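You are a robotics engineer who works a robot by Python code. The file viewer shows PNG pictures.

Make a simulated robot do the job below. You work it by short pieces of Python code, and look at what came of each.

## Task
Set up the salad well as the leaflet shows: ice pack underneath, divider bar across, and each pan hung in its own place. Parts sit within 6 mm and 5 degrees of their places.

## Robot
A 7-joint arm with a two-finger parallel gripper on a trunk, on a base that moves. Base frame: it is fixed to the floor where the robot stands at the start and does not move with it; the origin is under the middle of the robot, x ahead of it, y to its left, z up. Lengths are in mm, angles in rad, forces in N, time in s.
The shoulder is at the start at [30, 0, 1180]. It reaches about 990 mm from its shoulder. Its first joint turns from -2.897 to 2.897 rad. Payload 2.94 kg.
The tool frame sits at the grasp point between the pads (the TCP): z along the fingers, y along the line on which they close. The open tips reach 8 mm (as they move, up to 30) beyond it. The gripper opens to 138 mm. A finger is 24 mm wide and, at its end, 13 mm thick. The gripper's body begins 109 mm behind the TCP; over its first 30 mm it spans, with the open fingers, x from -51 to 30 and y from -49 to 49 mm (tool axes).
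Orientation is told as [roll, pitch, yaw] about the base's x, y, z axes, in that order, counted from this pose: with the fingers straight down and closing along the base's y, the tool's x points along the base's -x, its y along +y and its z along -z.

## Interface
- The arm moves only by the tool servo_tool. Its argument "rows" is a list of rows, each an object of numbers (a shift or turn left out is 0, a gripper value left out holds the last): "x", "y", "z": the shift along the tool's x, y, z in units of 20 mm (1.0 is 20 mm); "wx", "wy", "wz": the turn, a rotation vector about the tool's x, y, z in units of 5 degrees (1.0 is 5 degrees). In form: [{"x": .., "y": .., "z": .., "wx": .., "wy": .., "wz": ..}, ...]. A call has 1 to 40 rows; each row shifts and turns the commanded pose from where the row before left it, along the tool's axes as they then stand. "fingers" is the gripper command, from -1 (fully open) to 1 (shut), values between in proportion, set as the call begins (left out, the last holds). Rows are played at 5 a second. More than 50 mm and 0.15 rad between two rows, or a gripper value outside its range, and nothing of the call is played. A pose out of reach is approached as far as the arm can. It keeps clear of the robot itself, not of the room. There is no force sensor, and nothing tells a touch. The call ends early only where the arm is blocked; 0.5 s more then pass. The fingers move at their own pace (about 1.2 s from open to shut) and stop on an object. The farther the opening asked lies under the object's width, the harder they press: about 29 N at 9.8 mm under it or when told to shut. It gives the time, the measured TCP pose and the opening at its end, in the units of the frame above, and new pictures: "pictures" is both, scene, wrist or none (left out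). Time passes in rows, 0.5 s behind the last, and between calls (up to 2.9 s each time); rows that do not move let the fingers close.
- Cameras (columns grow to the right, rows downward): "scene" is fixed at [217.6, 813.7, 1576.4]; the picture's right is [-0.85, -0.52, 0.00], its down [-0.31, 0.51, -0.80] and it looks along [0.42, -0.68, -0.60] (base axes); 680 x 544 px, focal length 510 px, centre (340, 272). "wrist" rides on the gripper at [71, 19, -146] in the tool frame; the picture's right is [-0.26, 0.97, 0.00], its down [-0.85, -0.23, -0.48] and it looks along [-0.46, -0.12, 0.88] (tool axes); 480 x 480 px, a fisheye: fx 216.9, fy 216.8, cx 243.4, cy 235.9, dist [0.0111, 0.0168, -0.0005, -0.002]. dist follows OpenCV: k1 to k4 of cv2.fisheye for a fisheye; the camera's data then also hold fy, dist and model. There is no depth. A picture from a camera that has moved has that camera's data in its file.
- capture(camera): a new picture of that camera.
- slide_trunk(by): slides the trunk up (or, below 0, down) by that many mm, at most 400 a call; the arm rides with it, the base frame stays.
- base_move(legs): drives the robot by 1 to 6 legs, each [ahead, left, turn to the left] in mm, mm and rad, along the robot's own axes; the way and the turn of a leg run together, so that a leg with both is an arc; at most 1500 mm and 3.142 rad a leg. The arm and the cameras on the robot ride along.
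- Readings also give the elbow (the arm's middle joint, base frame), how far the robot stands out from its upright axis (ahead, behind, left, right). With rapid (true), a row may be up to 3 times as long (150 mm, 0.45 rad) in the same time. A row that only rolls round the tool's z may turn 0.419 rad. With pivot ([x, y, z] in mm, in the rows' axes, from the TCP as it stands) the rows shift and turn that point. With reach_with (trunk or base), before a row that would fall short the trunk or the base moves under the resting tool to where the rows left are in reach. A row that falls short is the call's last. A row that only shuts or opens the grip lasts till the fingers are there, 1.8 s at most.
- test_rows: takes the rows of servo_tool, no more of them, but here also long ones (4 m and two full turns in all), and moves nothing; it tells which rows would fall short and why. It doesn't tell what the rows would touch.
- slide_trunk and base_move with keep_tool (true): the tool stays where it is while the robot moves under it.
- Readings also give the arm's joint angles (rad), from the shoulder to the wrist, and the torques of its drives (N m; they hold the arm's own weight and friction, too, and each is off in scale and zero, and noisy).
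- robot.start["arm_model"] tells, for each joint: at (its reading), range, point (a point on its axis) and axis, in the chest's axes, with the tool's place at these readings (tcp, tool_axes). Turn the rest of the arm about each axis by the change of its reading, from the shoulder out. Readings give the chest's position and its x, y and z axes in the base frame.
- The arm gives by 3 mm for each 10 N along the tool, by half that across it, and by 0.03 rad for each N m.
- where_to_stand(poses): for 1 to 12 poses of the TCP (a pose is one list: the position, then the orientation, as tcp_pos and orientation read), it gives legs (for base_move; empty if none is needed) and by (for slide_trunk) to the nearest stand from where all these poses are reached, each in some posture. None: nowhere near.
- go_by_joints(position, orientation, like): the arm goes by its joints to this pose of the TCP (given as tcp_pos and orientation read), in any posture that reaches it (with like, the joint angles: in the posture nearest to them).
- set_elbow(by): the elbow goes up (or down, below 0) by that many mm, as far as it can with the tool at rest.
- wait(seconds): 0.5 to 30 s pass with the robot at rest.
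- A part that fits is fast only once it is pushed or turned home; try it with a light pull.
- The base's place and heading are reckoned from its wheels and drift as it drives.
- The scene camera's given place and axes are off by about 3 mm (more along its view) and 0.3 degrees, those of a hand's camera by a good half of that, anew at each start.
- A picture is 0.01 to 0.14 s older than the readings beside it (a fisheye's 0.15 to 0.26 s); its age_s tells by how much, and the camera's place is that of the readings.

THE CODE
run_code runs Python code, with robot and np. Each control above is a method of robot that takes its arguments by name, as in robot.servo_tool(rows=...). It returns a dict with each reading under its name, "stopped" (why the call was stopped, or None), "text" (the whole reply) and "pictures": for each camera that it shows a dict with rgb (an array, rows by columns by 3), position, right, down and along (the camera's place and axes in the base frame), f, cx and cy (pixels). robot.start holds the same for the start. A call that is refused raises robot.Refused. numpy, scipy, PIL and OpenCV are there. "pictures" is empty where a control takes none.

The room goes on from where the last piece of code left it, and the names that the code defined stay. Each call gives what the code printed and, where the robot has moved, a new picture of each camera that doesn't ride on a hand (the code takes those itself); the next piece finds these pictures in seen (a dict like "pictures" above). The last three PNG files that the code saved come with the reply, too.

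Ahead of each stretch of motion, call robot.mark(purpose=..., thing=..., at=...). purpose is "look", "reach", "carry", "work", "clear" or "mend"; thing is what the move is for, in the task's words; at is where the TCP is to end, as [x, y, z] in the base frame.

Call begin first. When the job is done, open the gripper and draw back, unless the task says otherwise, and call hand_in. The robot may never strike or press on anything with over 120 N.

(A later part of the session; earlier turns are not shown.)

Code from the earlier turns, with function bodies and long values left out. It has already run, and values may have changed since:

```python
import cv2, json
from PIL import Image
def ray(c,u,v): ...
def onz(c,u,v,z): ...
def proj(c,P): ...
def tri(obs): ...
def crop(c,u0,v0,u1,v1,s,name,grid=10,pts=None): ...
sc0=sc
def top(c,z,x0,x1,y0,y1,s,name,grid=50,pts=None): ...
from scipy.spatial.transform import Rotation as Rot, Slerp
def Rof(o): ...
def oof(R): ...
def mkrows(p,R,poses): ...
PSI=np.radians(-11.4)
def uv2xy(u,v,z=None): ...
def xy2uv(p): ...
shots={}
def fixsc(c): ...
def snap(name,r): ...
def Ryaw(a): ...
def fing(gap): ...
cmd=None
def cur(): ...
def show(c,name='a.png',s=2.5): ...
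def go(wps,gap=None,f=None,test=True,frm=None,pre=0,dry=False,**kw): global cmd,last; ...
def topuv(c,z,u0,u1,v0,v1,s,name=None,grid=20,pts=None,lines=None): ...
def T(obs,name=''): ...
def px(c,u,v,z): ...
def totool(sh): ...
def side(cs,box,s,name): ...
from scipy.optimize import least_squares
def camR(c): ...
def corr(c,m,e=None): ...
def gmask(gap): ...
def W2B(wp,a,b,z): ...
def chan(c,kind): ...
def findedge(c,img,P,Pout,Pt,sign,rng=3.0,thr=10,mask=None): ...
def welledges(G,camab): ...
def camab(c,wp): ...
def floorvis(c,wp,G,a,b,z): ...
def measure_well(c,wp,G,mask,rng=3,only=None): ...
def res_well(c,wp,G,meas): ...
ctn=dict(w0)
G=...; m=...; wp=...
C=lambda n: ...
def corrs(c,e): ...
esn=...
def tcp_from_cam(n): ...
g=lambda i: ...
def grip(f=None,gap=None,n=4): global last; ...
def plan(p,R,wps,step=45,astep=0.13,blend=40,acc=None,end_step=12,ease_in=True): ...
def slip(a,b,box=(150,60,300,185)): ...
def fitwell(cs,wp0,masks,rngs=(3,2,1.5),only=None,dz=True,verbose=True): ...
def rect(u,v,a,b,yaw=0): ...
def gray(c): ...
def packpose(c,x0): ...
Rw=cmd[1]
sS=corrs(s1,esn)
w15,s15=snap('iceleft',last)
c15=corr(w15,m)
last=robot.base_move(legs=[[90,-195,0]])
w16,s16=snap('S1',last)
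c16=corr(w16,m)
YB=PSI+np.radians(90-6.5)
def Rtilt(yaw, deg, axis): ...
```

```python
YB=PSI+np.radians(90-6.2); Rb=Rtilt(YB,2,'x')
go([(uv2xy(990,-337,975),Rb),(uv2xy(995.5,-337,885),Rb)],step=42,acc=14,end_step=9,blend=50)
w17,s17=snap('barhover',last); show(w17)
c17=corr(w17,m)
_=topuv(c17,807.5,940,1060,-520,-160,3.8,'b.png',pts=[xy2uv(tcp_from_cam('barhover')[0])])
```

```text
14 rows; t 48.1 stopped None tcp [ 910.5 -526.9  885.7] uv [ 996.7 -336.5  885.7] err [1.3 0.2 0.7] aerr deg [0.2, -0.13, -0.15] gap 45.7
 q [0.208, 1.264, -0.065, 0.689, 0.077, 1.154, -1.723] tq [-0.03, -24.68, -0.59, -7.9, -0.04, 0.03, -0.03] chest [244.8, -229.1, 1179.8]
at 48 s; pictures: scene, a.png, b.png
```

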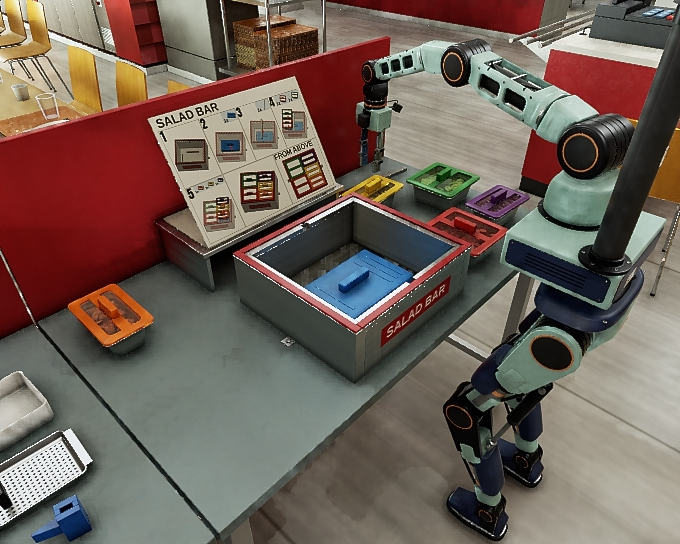

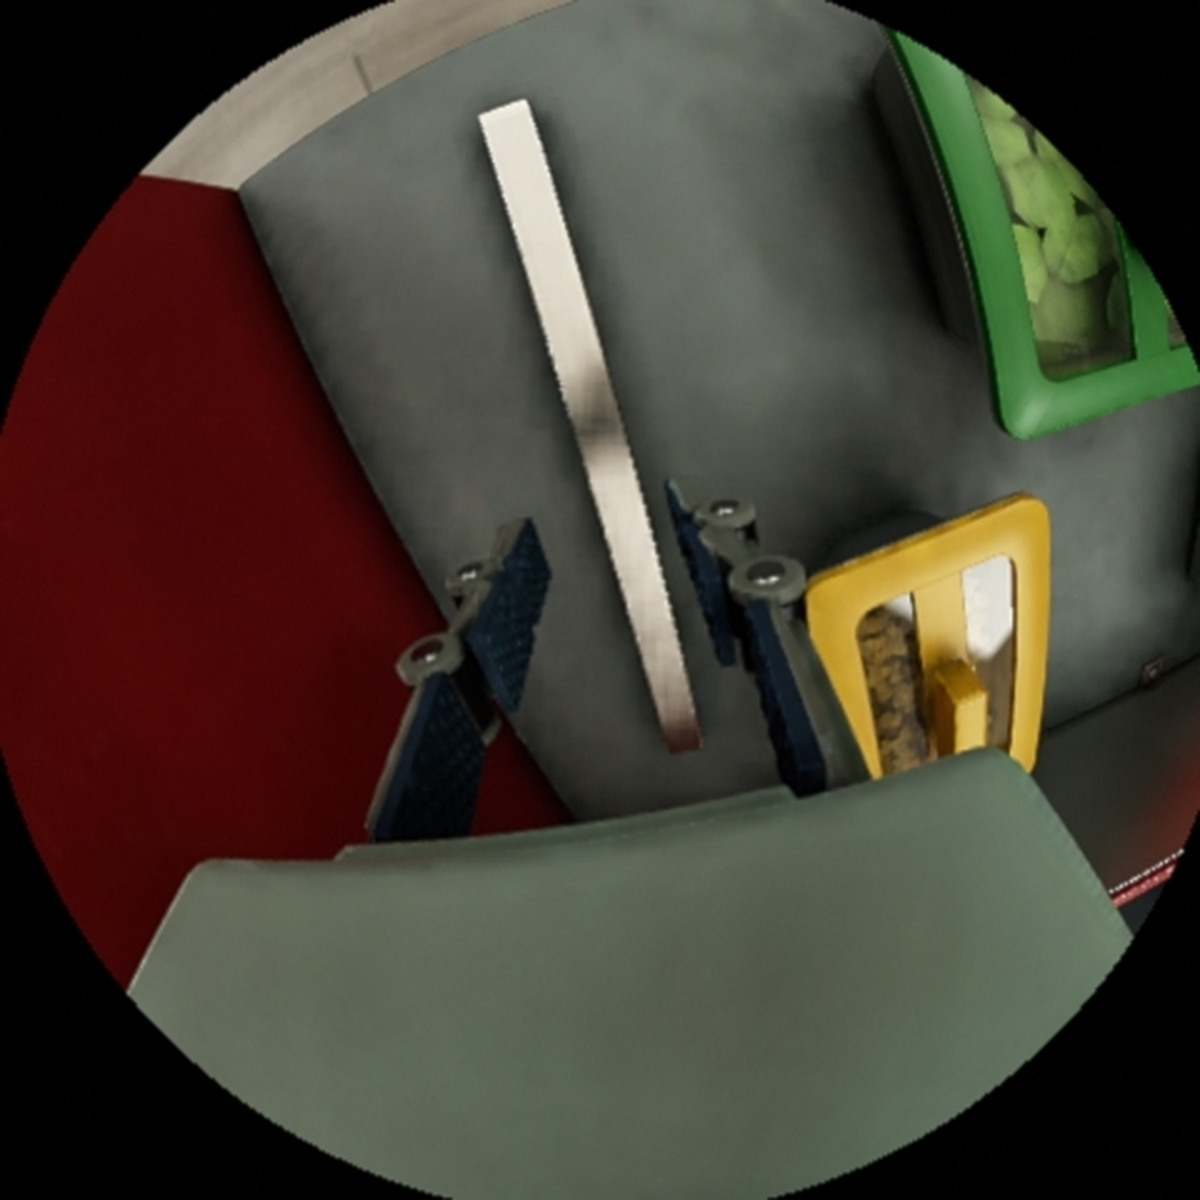

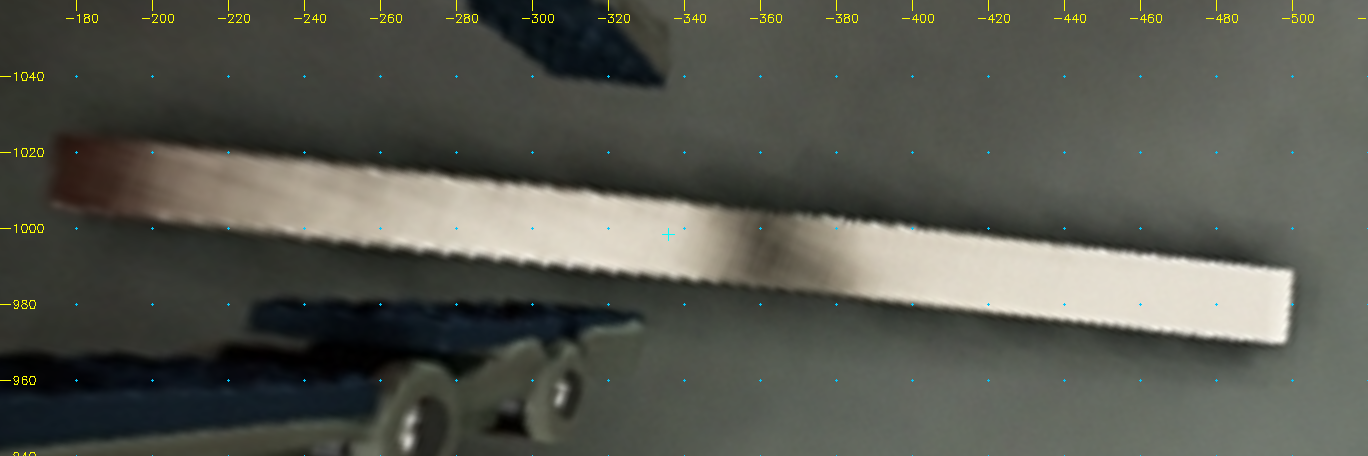

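```python
pc=xy2uv(tcp_from_cam('barhover')[0]); print(pc)
tgt=xy2uv(cmd[0])+np.array([996.4,-337,824.3])-pc; print(tgt)
robot.mark(purpose='reach',thing='divider bar',at=uv2xy(*tgt).tolist())
go([(uv2xy(*tgt),Rb)],frm=cmd,gap=36,step=22,acc=12,end_step=4)
w18,s18=snap('bardown',last); c18=corr(w18,m); print(xy2uv(tcp_from_cam('bardown')[0]))
A=topuv(c18,807.5,940,1060,-520,-160,3.8,'b.png',pts=[xy2uv(tcp_from_cam('bardown')[0])]); show(w18)
```

```text
[ 998.3 -335.8  885.6]
[ 993.6 -338.2  823.7]
6 rows; t 49.5 stopped None tcp [ 906.8 -528.5  831.3] uv [ 993.4 -338.8  831.3] err [-0.4 -0.6  7.6] aerr deg [0.29, -0.04, -0.21] gap 36.1
 q [0.213, 1.356, -0.058, 0.665, 0.072, 1.087, -1.723] tq [0.2, -18.44, -0.62, -5.59, -0.11, -0.55, -0.02] chest [244.6, -227.4, 1180.5]
[ 994.5 -338.8  830.7]
at 50 s; pictures: scene, b.png, a.png
```

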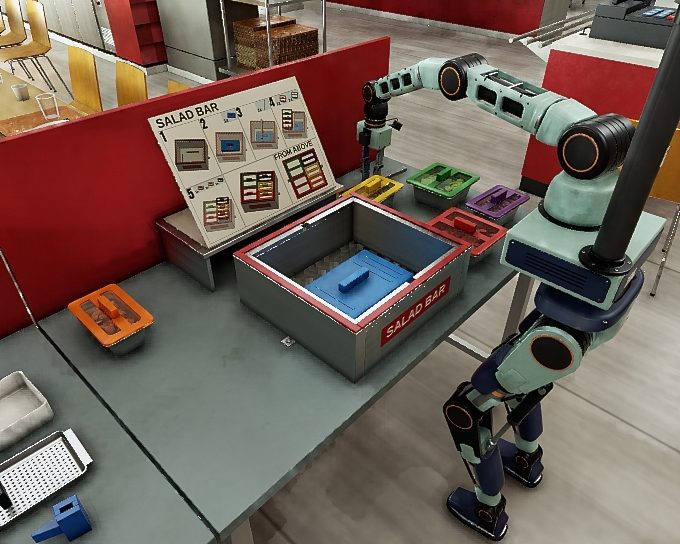

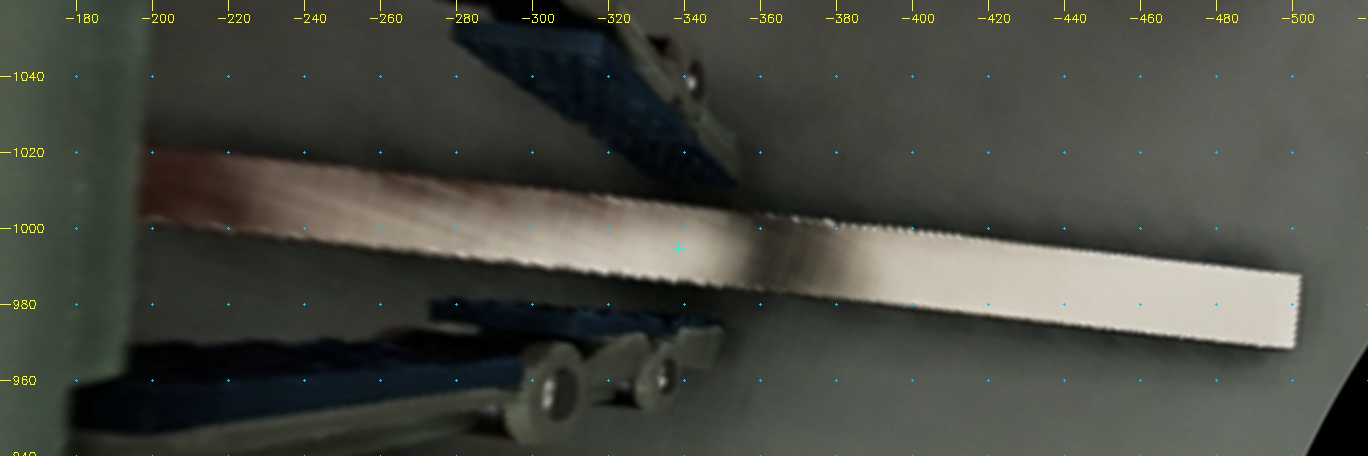

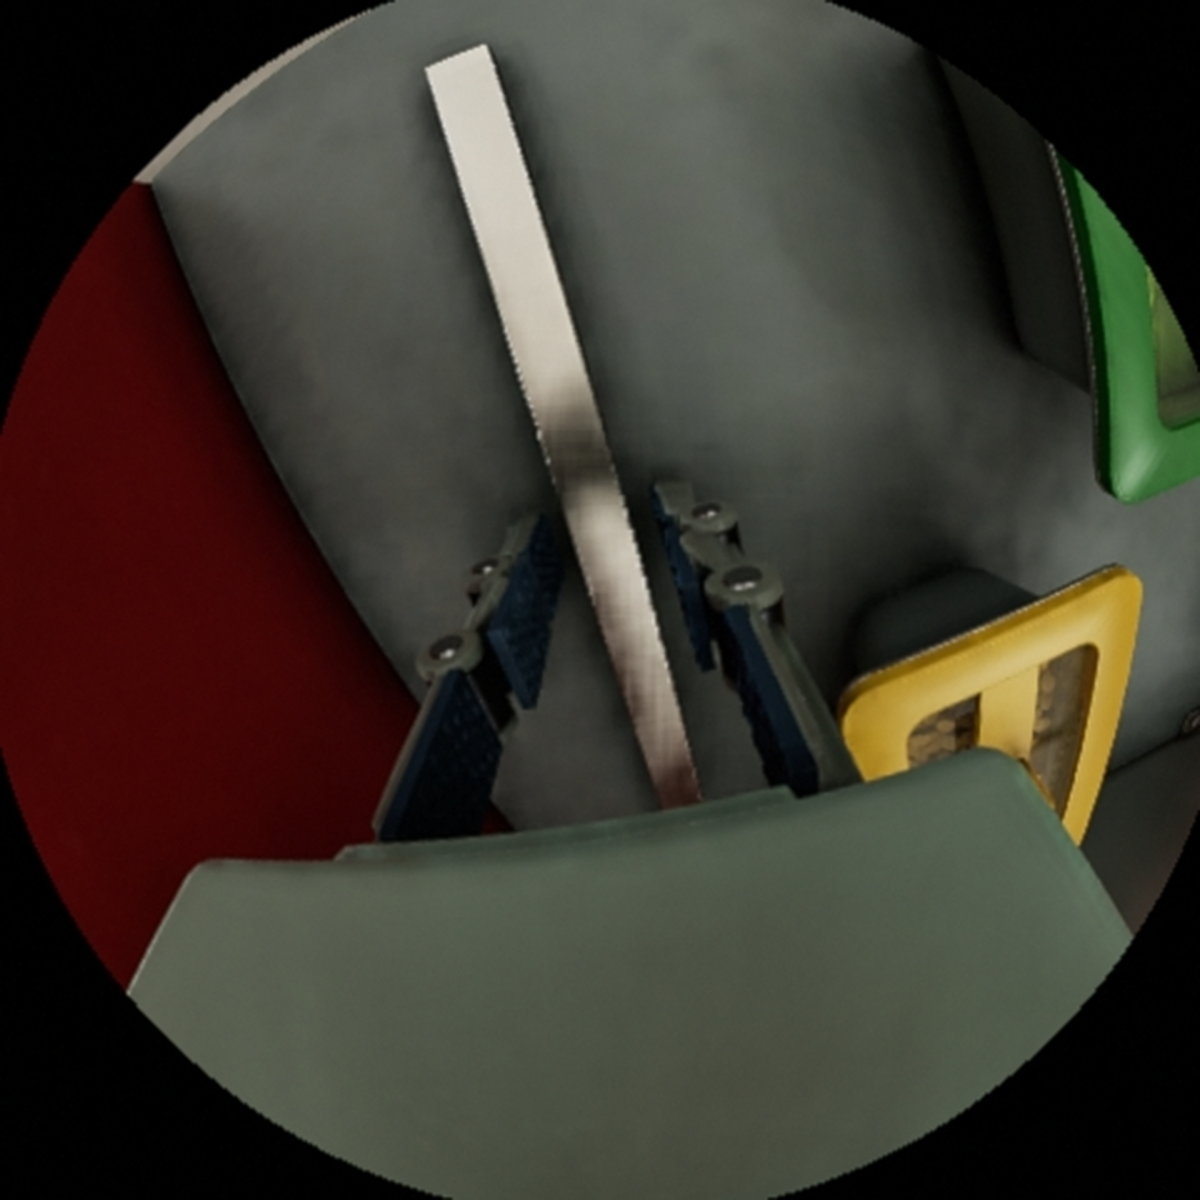

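```python
m[2]-=3.3; esn[2]+=3.3
for k in('Zr','Zl','Zf','Zs'): G[k]+=3.3
tgt2=tgt+[0.8,0,7.5]
go([(uv2xy(*tgt2),Rb)],frm=cmd,step=8,acc=8,end_step=8)
grip(1.0,n=4)
w19,s19=snap('bargrip',last); c19=corr(w19,m); print(xy2uv(tcp_from_cam('bargrip')[0]))
A=topuv(c19,811,940,1060,-520,-160,3.8,'b.png',pts=[xy2uv(tcp_from_cam('bargrip')[0])])
```

```text
1 rows; t 50.1 stopped None tcp [ 907.2 -528.   831.6] uv [ 993.7 -338.3  831.6] err [-0.7  0.1  0.4] aerr deg [0.27, 0.09, -0.15] gap 36.0
 q [0.213, 1.351, -0.056, 0.674, 0.07, 1.086, -1.723] tq [-0.08, -25.58, -0.28, -7.57, 0.09, -0.05, -0.09] chest [244.7, -227.9, 1180.2]
grip t 51.4 gap 19.9 uv [ 993.5 -337.7  832.9] stopped None tq [0.12, -24.66, -0.77, -7.33, -0.1, 0.21, -0.03]
[ 995.5 -338.2  831.6]
at 51 s; pictures: scene, b.png
```

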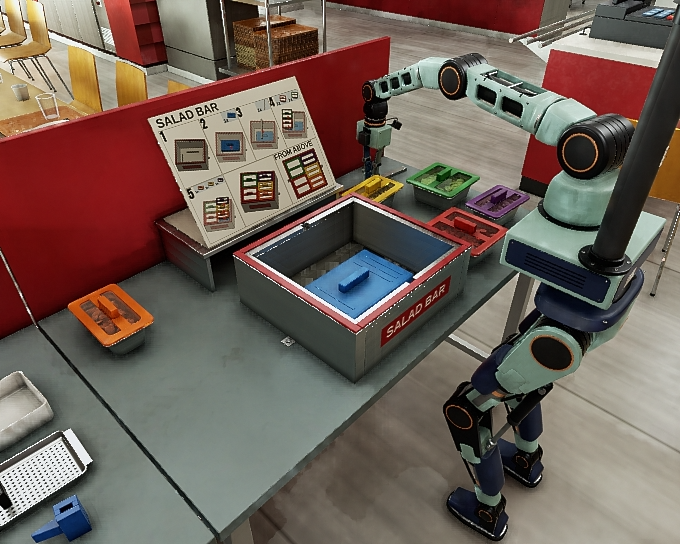

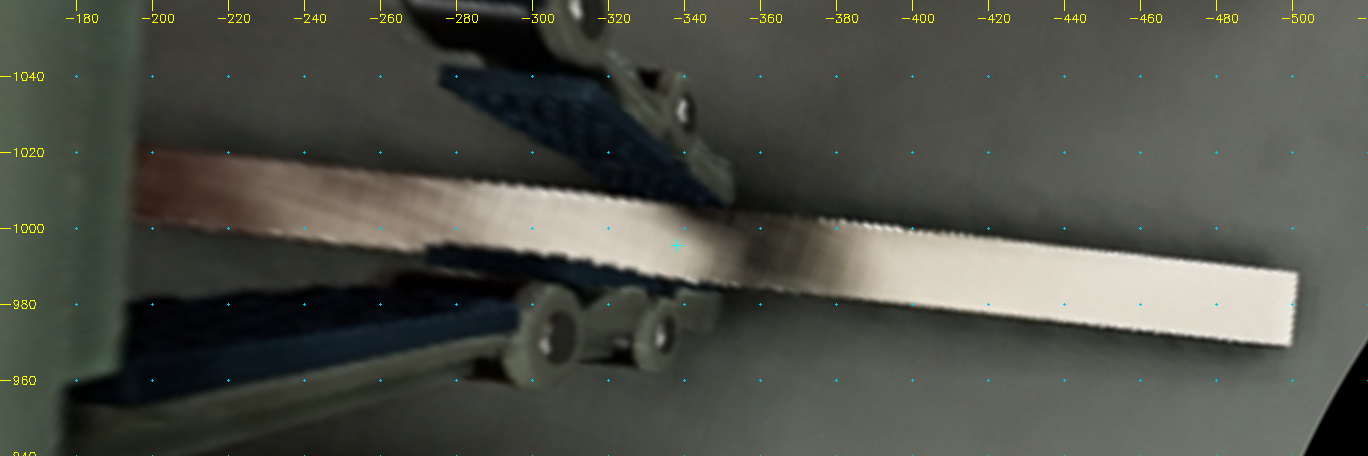

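```python
robot.mark(purpose='carry',thing='divider bar',at=uv2xy(655,134,950).tolist())
go([(uv2xy(tgt2[0],tgt2[1],880),Rb),(uv2xy(975,-336,950),Ryaw(YB))],frm=cmd,step=20,acc=4,end_step=7,blend=25)
w20,s20=snap('barlift',last); c20=corr(w20,m); 
def incam(n):
    c=dict(ctn); c['rgb']=shots[n]['w']['rgb']; return corr(c,m)
def toolview(n,z,x0,x1,y0,y1,s):
    c=incam(n); X,Y=np.meshgrid(x1-np.arange(int((x1-x0)*s))/s,y0+np.arange(int((y1-y0)*s))/s,indexing='xy')
    p=proj(c,np.stack([X,Y,np.full_like(X,z)],-1)).astype(np.float32)
    im=cv2.remap(c['rgb'],p[...,0],p[...,1],cv2.INTER_CUBIC)
    for x in range(int(np.ceil(x0/20)*20),int(x1),20):
        cv2.putText(im,str(x),(int((x1-x)*s)-10,14),0,.4,(255,255,0),1)
        for y in range(int(np.ceil(y0/10)*10),int(y1),10): cv2.drawMarker(im,(int(round((x1-x)*s)),int(round((y-y0)*s))),(0,200,255),cv2.MARKER_CROSS,3,1)
    for y in range(int(np.ceil(y0/10)*10),int(y1),10): cv2.putText(im,str(y),(2,int((y-y0)*s)+4),0,.4,(255,255,0),1)
    return im
Image.fromarray(np.vstack([toolview(n,20.6,-160,180,-40,40,4) for n in('bargrip','barlift')])).save('a.png')
```

```text
10 rows; t 54.1 stopped None tcp [ 888.9 -523.3  951.1] uv [ 974.8 -337.3  951.1] err [-0.5 -1.2  1.1] aerr deg [0.06, -0.2, -0.04] gap 19.9
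 q [0.195, 1.114, -0.096, 0.815, 0.096, 1.213, -1.74] tq [-0.42, -25.91, -1.04, -8.38, -0.03, -0.01, 0.0] chest [244.5, -228.7, 1183.2]
at 54 s; pictures: scene, a.png
```

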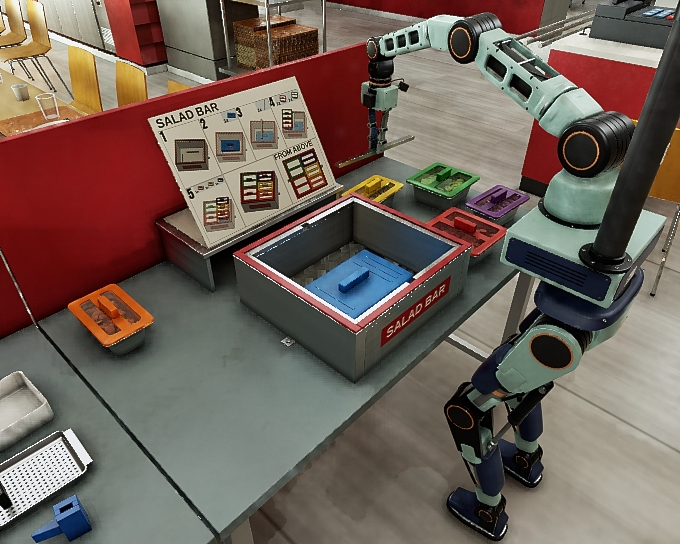

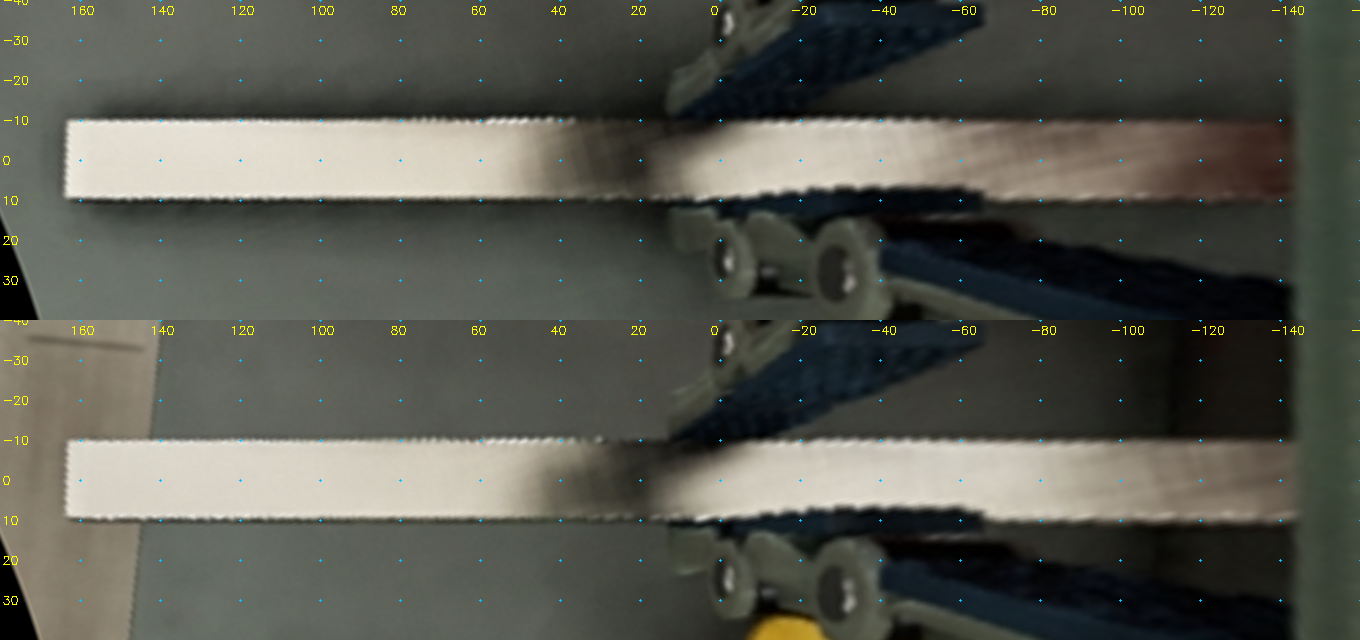

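```python
YW=PSI-0.012
wps=[(uv2xy(850,-315,1000),Ryaw(YB-np.radians(25))),(uv2xy(725,-160,1005),Ryaw(YW))]
kw=dict(step=28,astep=0.11,acc=7,end_step=7,blend=60)
for p,R in plan(*cmd,wps,**kw):
    e=xy2uv(p+R@np.array([-164,0,30])); 
    assert not(e[0]>900 and e[1]>-165) and e[0]<1040,e
go(wps,frm=cmd,**kw)
w21,s21=snap('barmid',last)
last=robot.base_move(legs=[[-35,116,0]])
print(last['text']); print('base uv',xy2uv(np.array(last['chest position'])),xy2uv(np.array(last['tcp_pos'])))
w22,s22=snap('S2',last); show(w22)
x=fitwell([corr(w22,m)],[655,134.6,-12],[gmask(20)],only=lambda n:not n.startswith('strip'),rngs=(5,3,2,1.5),dz=False)
Image.fromarray(np.vstack([toolview(n,20.6,-160,180,-40,40,4) for n in('barlift','S2')])).save('b.png')
```

```text
Traceback (most recent call last):
  File "code41", line 7, in <module>
    assert not(e[0]>900 and e[1]>-165) and e[0]<1040,e
           ^^^^^^^^^^^^^^^^^^^^^^^^^^^^^^^^^^^^^^^^^
AssertionError: [ 936.9 -162.5  971.2]
at 54 s; pictures: none, as the robot has not moved
```

```python
wps=[(uv2xy(835,-320,1000),Ryaw(YB-np.radians(28))),(uv2xy(715,-185,1005),Ryaw(YW))]
for p,R in plan(*cmd,wps,**kw):
    e=xy2uv(p+R@np.array([-164,0,30])); 
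    assert not(e[0]>900 and e[1]>-165) and e[0]<1040,e
go(wps,frm=cmd,**kw)
w21,s21=snap('barmid',last)
last=robot.base_move(legs=[[-35,116,0]])
print(last['text']); print('base uv',xy2uv(np.array(last['chest position'])),xy2uv(np.array(last['tcp_pos'])))
w22,s22=snap('S2',last); show(w22)
x=fitwell([corr(w22,m)],[655,134.6,-12],[gmask(20)],only=lambda n:not n.startswith('strip'),rngs=(5,3,2,1.5),dz=False)
Image.fromarray(np.vstack([toolview(n,20.6,-160,180,-40,40,4) for n in('barlift','S2')])).save('b.png')
```

```text
18 rows; t 58.0 stopped None tcp [ 665.1 -322.3 1004.3] uv [ 715.7 -184.5 1004.3] err [ 0.8  0.4 -0.7] aerr deg [0.01, 0.06, 0.06] gap 19.9
 q [-0.351, 0.325, -0.421, 2.103, 0.195, 0.749, -0.188] tq [0.39, -12.47, -1.29, -6.82, 0.08, 0.18, -0.06] chest [245.5, -227.2, 1179.4]
time_s: 59.9
tcp_pos: [654.7, -201.5, 1005.5]
orientation: [0.001, -0.001, -0.206]
finger_gap: 19.9
joint angles: [-0.349, 0.325, -0.421, 2.101, 0.195, 0.75, -0.19]
joint torques: [-0.34, -13.03, -1.86, -6.37, -0.09, 0.0, -0.01]
elbow: [408.7, -106.6, 1511.3]
trunk travel left (down, up): [-400.0, 54.0]
robot x, y, heading: [240.2, -109.7, -0.204]
stands out: [481.0, 283.0, 283.0, 283.0]
chest position: [235.0, -109.1, 1180.1]
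chest axes: [[0.9793, -0.2022, -0.0001], [0.2022, 0.9793, -0.0002], [0.0002, 0.0001, 1.0]]
base uv [ 251.9  -60.5 1180.1] [ 681.6  -68.1 1005.5]
[('ledge0-1', 8, -0.9), ('ledge0+1', 21, 0.2), ('redin0+1', 21, -0.5), ('redout0+1', 21, -0.2), ('redin1-1', 15, -0.3), ('redout1-1', 15, 0.6), ('ledge1+1', 3, -0.1)]
well [656.1 135.8 -12.3   0. ]
at 60 s; pictures: scene, a.png, b.png
```

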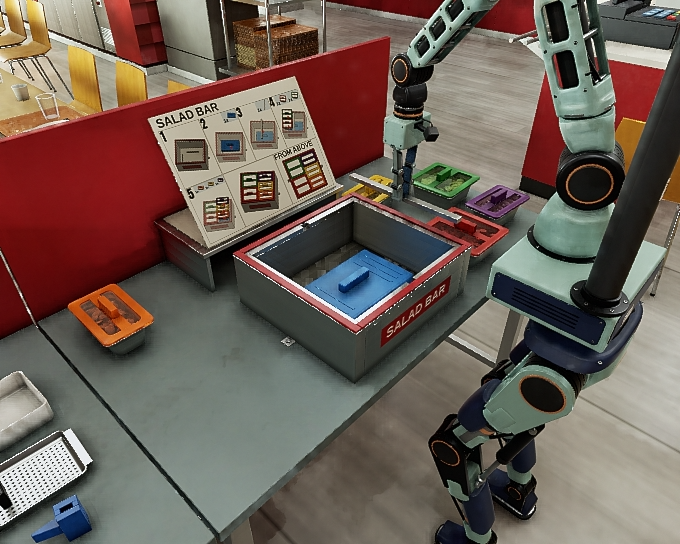

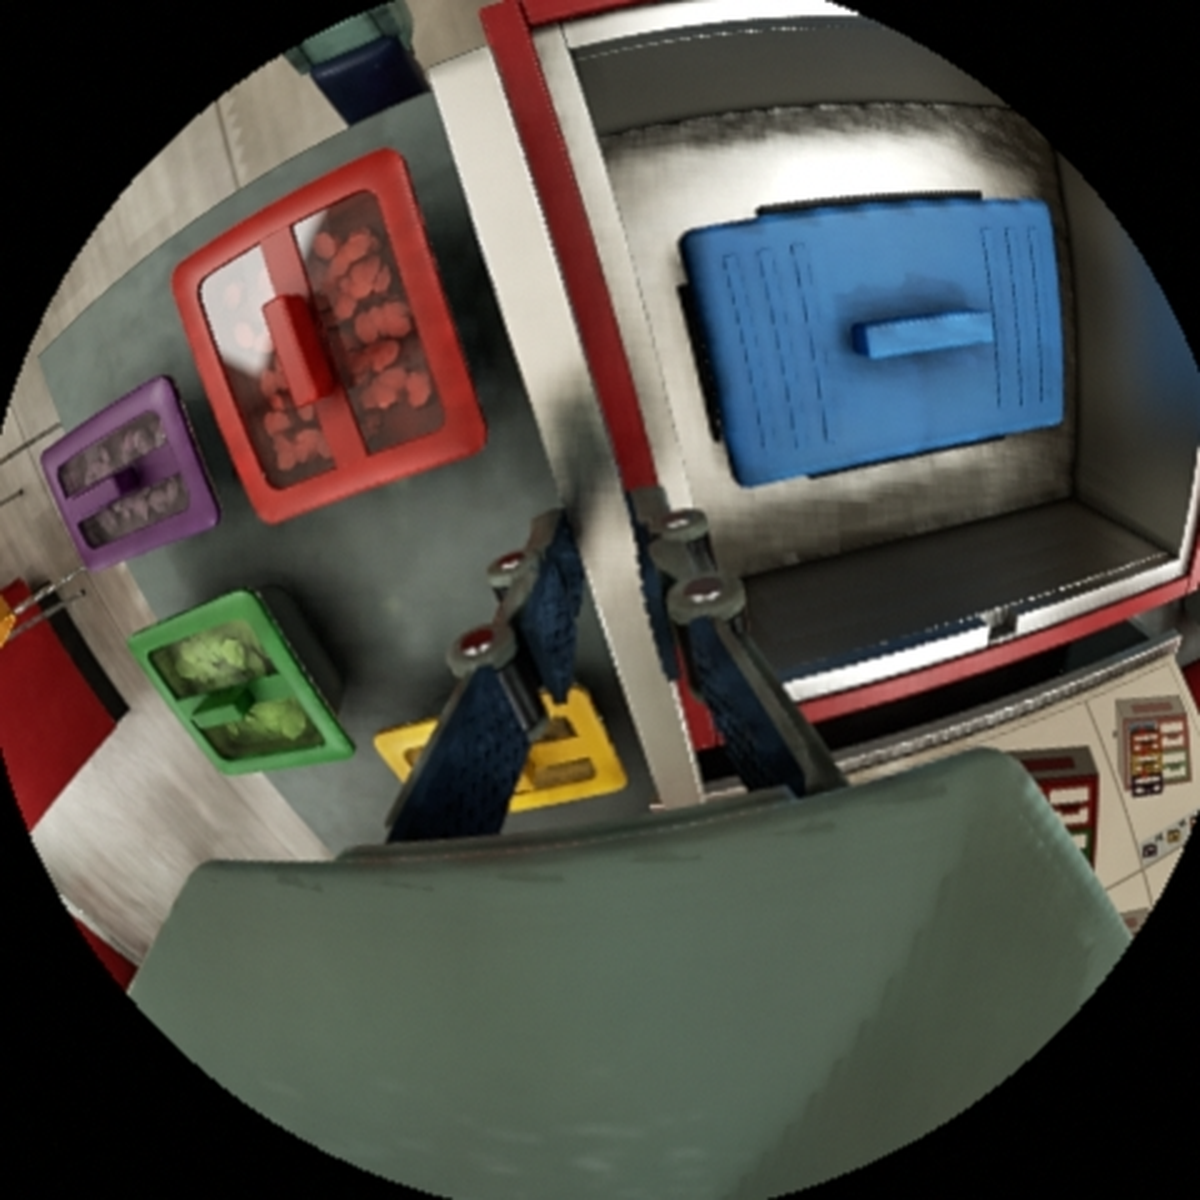

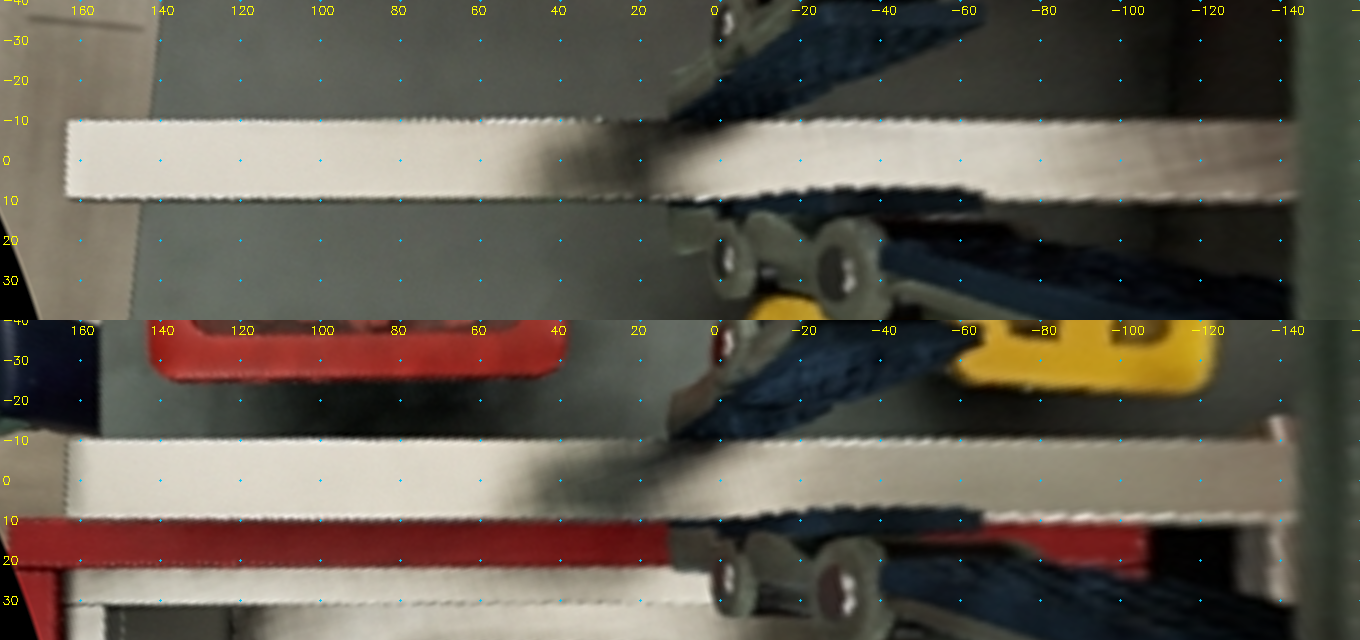

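```python
def wellview(c,w,z,a0,a1,b0,b1,s,grid=5,lab=10):
    A_,B_=np.meshgrid(a1-np.arange(int((a1-a0)*s))/s,b1-np.arange(int((b1-b0)*s))/s,indexing='ij')
    p=proj(c,W2B(w,A_,B_,z)).astype(np.float32); im=cv2.remap(c['rgb'],p[...,0],p[...,1],cv2.INTER_CUBIC)
    if grid:
      for a in range(int(np.ceil(a0/grid)*grid),int(a1),grid):
        if a%lab==0: cv2.putText(im,str(a),(2,int((a1-a)*s)+4),0,.4,(255,255,0),1)
        for b in range(int(np.ceil(b0/grid)*grid),int(b1),grid): cv2.drawMarker(im,(int(round((b1-b)*s)),int(round((a1-a)*s))),(0,200,255),cv2.MARKER_CROSS,3,1)
      for b in range(int(np.ceil(b0/lab)*lab),int(b1),lab): cv2.putText(im,str(b),(int((b1-b)*s)-8,12),0,.4,(255,255,0),1)
    return im
wS2=x[:3].copy(); YW=PSI+wS2[2]*1e-3
cmd=(np.array(last['tcp_pos']),Rof(last['orientation']))
go([(uv2xy(wS2[0],wS2[1]-30,1000),Ryaw(YW)),(uv2xy(wS2[0],wS2[1],980),Ryaw(YW))],frm=cmd,step=28,acc=8,end_step=5,blend=30)
w23,s23=snap('barover',last); c23=corr(w23,m); show(w23)
x=fitwell([c23],wS2,[gmask(20)],only=lambda n:not n.startswith('strip'),dz=False)
print(xy2uv(tcp_from_cam('barover')[0]))
rows_=[]
for n in ('icein','iceleft','overwell'):
    c=corr(shots[n]['w'],m); w_=fitwell([c],wp,[gmask(shots[n]['gap'])],only=(lambda n:True) if n!='iceleft' else (lambda n:not n.startswith('strip')),verbose=False); print(n,w_)
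    rows_.append(np.vstack([wellview(c,w_,G['Zl']+w_[3],140,180,-25,25,7),wellview(c,w_,G['Zl']+w_[3],-180,-140,-25,25,7)]))
rows_.append(np.vstack([wellview(c23,x,G['Zl'],140,180,-25,25,7),wellview(c23,x,G['Zl'],-180,-140,-25,25,7)]))
Image.fromarray(np.hstack(rows_)).save('b.png')
```

```text
12 rows; t 62.9 stopped None tcp [670.5   4.  979.1] uv [656.5 136.5 979.1] err [ 0.5  0.6 -0.9] aerr deg [0.16, -0.09, 0.3] gap 19.9
 q [-0.724, 0.414, -0.281, 2.042, 0.176, 0.707, 0.337] tq [0.42, -15.04, -1.39, -6.13, 0.05, 0.04, -0.06] chest [235.0, -108.8, 1180.1]
[('ledge0-1', 24, -0.7), ('redin0-1', 22, 0.5), ('redout0-1', 14, -0.1), ('ledge0+1', 5, 0.0), ('redin0+1', 5, -0.8), ('ledge1-1', 26, -0.7), ('redin1-1', 26, -0.7), ('redout1-1', 14, -0.3), ('ledge1+1', 26, -0.4), ('redin1+1', 25, -0.5), ('redout1+1', 24, 0.1)]
well [656.7 132.2 -11.5   0. ]
[656.4 136.2 979.3]
icein [658.4 133.7 -11.6  -0.5]
iceleft [657.5 132.2 -11.    1.5]
overwell [657.8 132.5  -9.8   0.6]
at 63 s; pictures: scene, a.png, b.png
```

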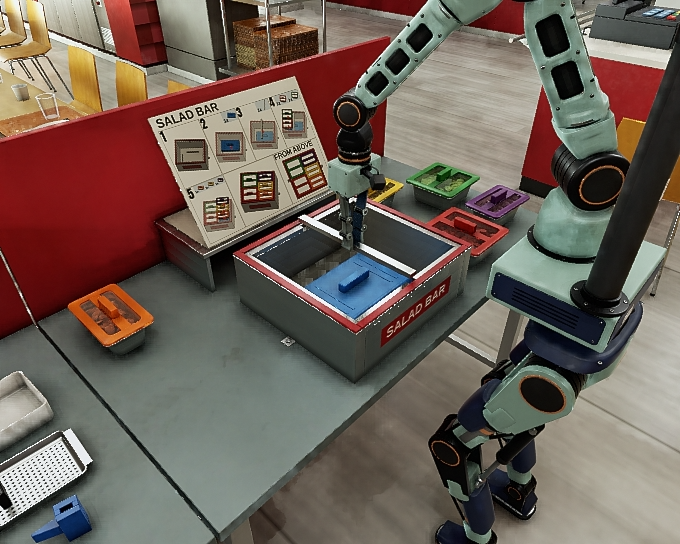

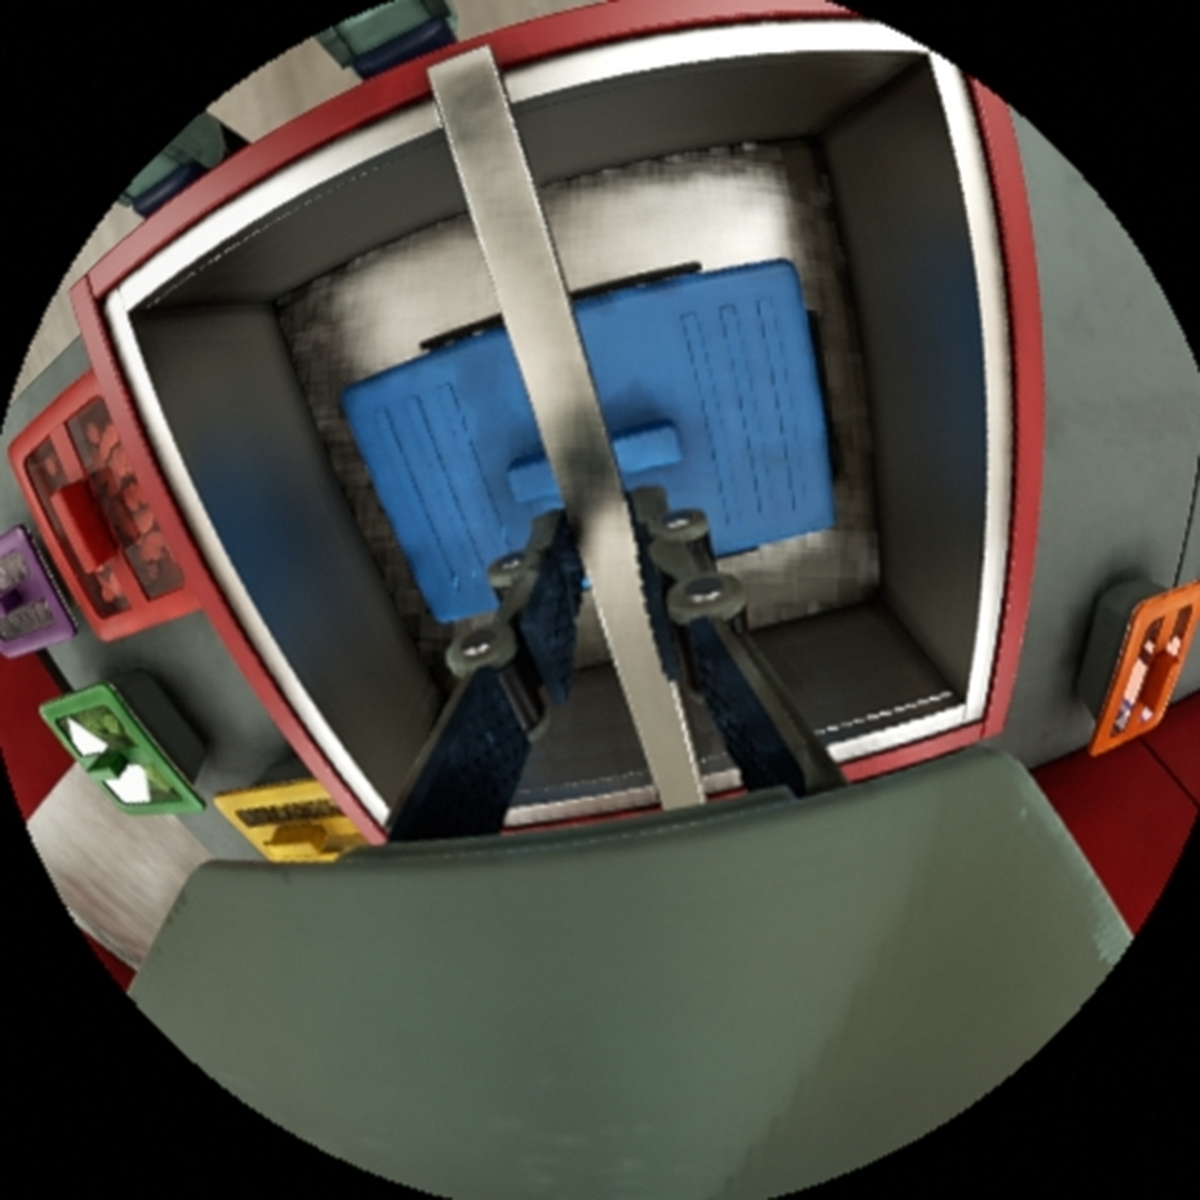

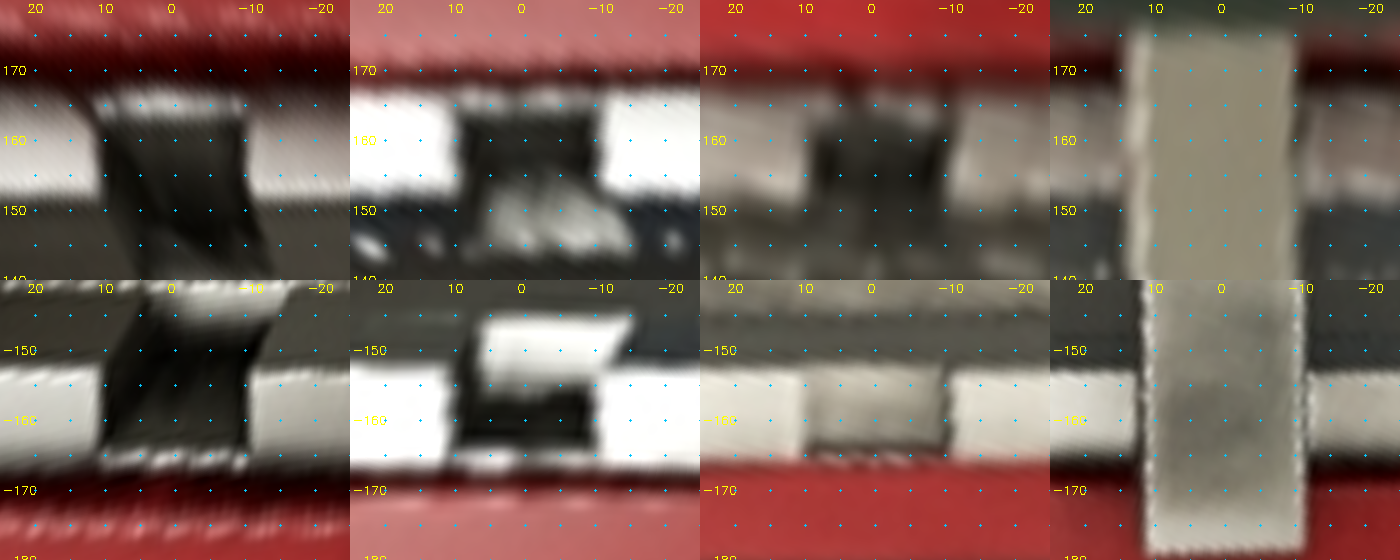

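```python
stand={'S0':0,'overwell':0,'icein':0,'icein2':0,'iceleft':0,'S1':1,'S2':2,'barover':2}
wps_=[wp.copy(),np.array([654.9,134.6,-12.9]),x[:3].copy()]
names=list(stand); es={n:np.zeros(6) for n in names}; keys=[k for k in G if k!='N']; intr=np.zeros(3)
def corr2(c,m_,e=None,it=None):
    d=corr(c,m_,e); it=intr if it is None else it
    d['f']=216.9+it[0]; d['fy']=216.8+it[0]; d['cx']=243.4+it[1]; d['cy']=235.9+it[2]; return d
def maskfor(n):
    k=gmask(shots[n]['gap'])
    if n in('S2','barover'): cv2.fillPoly(k,[np.int32([[166,24],[200,12],[256,190],[288,325],[258,328],[218,205]])],0)
    return k
mz=m[2]
for it in range(3):
    meas={n:measure_well(corr2(shots[n]['w'],m,es[n]),wps_[stand[n]],G,maskfor(n),rng=2.5 if it<1 else 1.7,only=None if n in('S0','overwell','icein') else (lambda q:not q.startswith('strip'))) for n in names}
    def unpack(x):
        g=dict(G); g.update(zip(keys,x[18:18+len(keys)])); o=18+len(keys)
        return x[:6],x[6:15].reshape(3,3),x[15:18],g,{n:x[o+6*i:o+6+6*i] for i,n in enumerate(names)}
    def fun(x):
        m_,w_,i_,g,e=unpack(x); r=[]
        for n in names:
            r+=res_well(corr2(shots[n]['w'],m_,e[n],i_),w_[stand[n]],g,meas[n]); r.append(e[n]/[.7,.7,.7,2,2,2])
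        r.append((m_-[0,0,mz,0,0,0])/[2,2,.05,4,4,4]); r.append([(g['Sw']-5)/1,(g['Zs']-g['Zf']-10)/2]); r.append(i_/[.5,.5,.5])
        cc=corr2(ctn,m_,None,i_)
        for z_,a_,b_ in ((23.5,(207.5,207.5),(216.3,231)),):
            q=(onz(cc,*a_,z_)+onz(cc,*b_,z_))/2; r.append([q[0]/.7,(onz(cc,*a_,z_)[1]+onz(cc,269,191.3,z_)[1])/2/.3])
        return np.concatenate(r)
    x0=np.concatenate([m,np.ravel(wps_),intr,[G[k] for k in keys]]+[es[n] for n in names])
    sol=least_squares(fun,x0,loss='soft_l1',f_scale=0.7); m,wps_,intr,G,es=unpack(sol.x)
print('m',m,'wells',wps_,'intr',intr,{k:round(float(v),1) for k,v in G.items()})
for n in names:
    r=res_well(corr2(shots[n]['w'],m,es[n]),wps_[stand[n]],G,meas[n]); print(n,es[n],[(o[1],round(float(np.median(q)),1)) for o,q in zip(meas[n][1],r)])
```

```text
m [-3.7 -0.2  0.   0.9  0.4 -1.2] wells [[657.9 132.4 -10.1]
 [655.6 132.7 -12.8]
 [656.2 133.3 -10.1]] intr [ 0.3 -0.1  0. ] {'A1': 180.3, 'B1': 194.9, 'A2': 165.5, 'B2': 179.3, 'A3': 152.1, 'B3': 166.8, 'Zr': 940.0, 'Zl': 934.6, 'N': 10.5, 'Sa': 82.7, 'Sb': 132.9, 'Zf': 812.8, 'Zs': 822.8, 'Sw': 5.1}
S0 [-0.2  0.1  0.1 -0.1 -0.5  0.1] [('ledge0-1', 0.0), ('redin0-1', 0.1), ('redout0-1', 0.1), ('stripin0-1', -0.1), ('stripout0-1', -0.0), ('ledge0+1', 0.5), ('redin0+1', -0.1), ('redout0+1', -0.2), ('ledge1-1', 0.2), ('redin1-1', 0.0), ('redout1-1', -0.1), ('ledge1+1', 0.3), ('redin1+1', -0.1), ('redout1+1', -0.1), ('stripin1+1', -0.1), ('stripout1+1', -0.1)]
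overwell [ 0.3  0.2 -0.2 -0.5  0.3  0. ] [('ledge0-1', -0.2), ('redin0-1', 0.2), ('redout0-1', 0.1), ('stripin0-1', 0.1), ('stripout0-1', -0.1), ('ledge0+1', 0.5), ('redin0+1', -0.1), ('redout0+1', -0.2), ('stripin0+1', 0.1), ('stripout0+1', 0.2), ('ledge1-1', 0.1), ('redin1-1', -0.4), ('redout1-1', 0.4), ('stripin1-1', -0.0), ('stripout1-1', -0.2), ('ledge1+1', 0.1), ('redin1+1', -0.4), ('redout1+1', 0.2), ('stripin1+1', -0.0), ('stripout1+1', 0.0)]
icein [-0.2 -0.6  1.6 -0.8  1.5  0.3] [('ledge0-1', 0.0), ('redin0-1', -0.5), ('redout0-1', 0.2), ('stripin0-1', -0.1), ('stripout0-1', 0.3), ('ledge0+1', 0.4), ('redin0+1', -0.0), ('redout0+1', -0.5), ('stripin0+1', -0.0), ('stripout0+1', -0.2), ('stripin1-1', 0.1), ('stripout1-1', -0.0)]
icein2 [ 0.1 -0.   4.  -0.8  0.2  0.1] [('ledge0-1', 0.2), ('redin0-1', -0.4), ('redout0-1', 0.1), ('ledge0+1', 0.2), ('redin0+1', 0.4), ('redout0+1', -0.4)]
iceleft [ 0.   0.2 -0.8  1.4 -1.5  0.2] [('ledge0-1', -0.0), ('redin0-1', -0.4), ('redout0-1', 0.2), ('ledge0+1', 0.1), ('redin0+1', -0.4), ('redout0+1', -0.0), ('ledge1-1', -0.2), ('redin1-1', 0.3), ('redout1-1', 0.1), ('ledge1+1', 0.4), ('redin1+1', -0.9)]
S1 [ 0.  -0.  -0.7 -0.6 -0.2 -0. ] [('ledge0-1', 0.0), ('redin0-1', -0.4), ('redout0-1', 0.2), ('ledge0+1', 0.0), ('redin0+1', -0.0), ('redout0+1', -0.2), ('ledge1-1', 0.1), ('redin1-1', 0.3), ('redout1-1', -0.4)]
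S2 [ 0.4 -0.7 -0.1 -0.3 -0.5 -0.5] [('ledge0-1', -0.1), ('ledge0+1', 0.4), ('redin0+1', -0.3), ('redout0+1', -0.1), ('ledge1-1', -0.6), ('redin1-1', 0.4), ('ledge1+1', 0.3)]
barover [-0.4  0.7  0.   2.3  0.5 -0.1] [('ledge0-1', -0.6), ('redin0-1', 0.7), ('redout0-1', -0.0), ('ledge0+1', 0.6), ('redin0+1', -0.2), ('ledge1-1', 0.0), ('redin1-1', -0.4), ('redout1-1', 0.1), ('ledge1+1', 0.1), ('redin1+1', -0.5), ('redout1+1', 0.3)]
at 63 s; pictures: none, as the robot has not moved
```

```python
def toolpose(c):
    """tool pose implied by a corrected camera"""
    cc=corr2(ctn,m); Rt=camR(c)@camR(cc).T; return np.array(c['position'])-Rt@cc['position'],Rt
def inwell(P,w):
    d=np.asarray(P,float)[...,:2]-uv2xy(w[0],w[1]); cs,s=np.cos(PSI+w[2]*1e-3),np.sin(PSI+w[2]*1e-3)
    return np.stack([cs*d[...,0]+s*d[...,1],-s*d[...,0]+cs*d[...,1],np.asarray(P,float)[...,2]],-1)
def camfit(c,w,mask,only=lambda q:not q.startswith('strip'),pri=(1.5,1.5,.7,2,2,4),verbose=True):
    e=np.zeros(6)
    for rng in (4,2.5,1.7):
        ms=measure_well(corr2(c,m,e),w,G,mask,rng=rng,only=only)
        e=least_squares(lambda y: np.concatenate(res_well(corr2(c,m,y),w,G,ms)+[y/pri]),e,loss='soft_l1',f_scale=.7).x
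    if verbose: print('e',e,[(o[1],len(q),round(float(np.median(q)),1)) for o,q in zip(ms[1],res_well(corr2(c,m,e),w,G,ms))])
    return corr2(c,m,e)
def incam(n):
    c=dict(ctn); c['rgb']=shots[n]['w']['rgb']; return corr2(c,m)
wS2=wps_[2].copy(); YW=PSI+wS2[2]*1e-3
def barstate(n,zt=20.0):
    c=camfit(shots[n]['w'],wS2,maskfor('barover')); p,R=toolpose(c)
    E=inwell([p+R@np.array([xx,yy,zt]) for xx,yy in((BX+162.8,BY[0]),(BX,BY[1]),(BX-162.8,BY[2]))],wS2)
    print('bar top front/mid/back in well frame',E.tolist() and E.round(2).tolist()); return c,E
Image.fromarray(np.vstack([toolview(n,20,-160,180,-20,20,4) for n in('bargrip','barlift','barover')]+[np.hstack([toolview('barlift',20,140,180,-20,20,17),toolview('barlift',20,-150,-110,-20,20,17)])])).save('a.png')
BX=0.5; BY=(-0.2,-0.1,0.1)
cb,E=barstate('barover')
```

```text
e [-0.4  1.  -0.1  1.3  0.2  0. ] [('ledge0-1', 24, -0.6), ('redin0-1', 22, 0.7), ('redout0-1', 14, -0.0), ('ledge0+1', 5, 0.7), ('redin0+1', 5, -0.2), ('ledge1-1', 26, 0.0), ('redin1-1', 26, -0.4), ('redout1-1', 13, 0.0), ('ledge1+1', 26, 0.1), ('redin1+1', 25, -0.5), ('redout1+1', 24, 0.3)]
bar top front/mid/back in well frame [[-163.9, 3.58, 959.44], [-1.1, 4.03, 959.21], [161.7, 4.57, 958.97]]
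at 63 s; pictures: a.png
```

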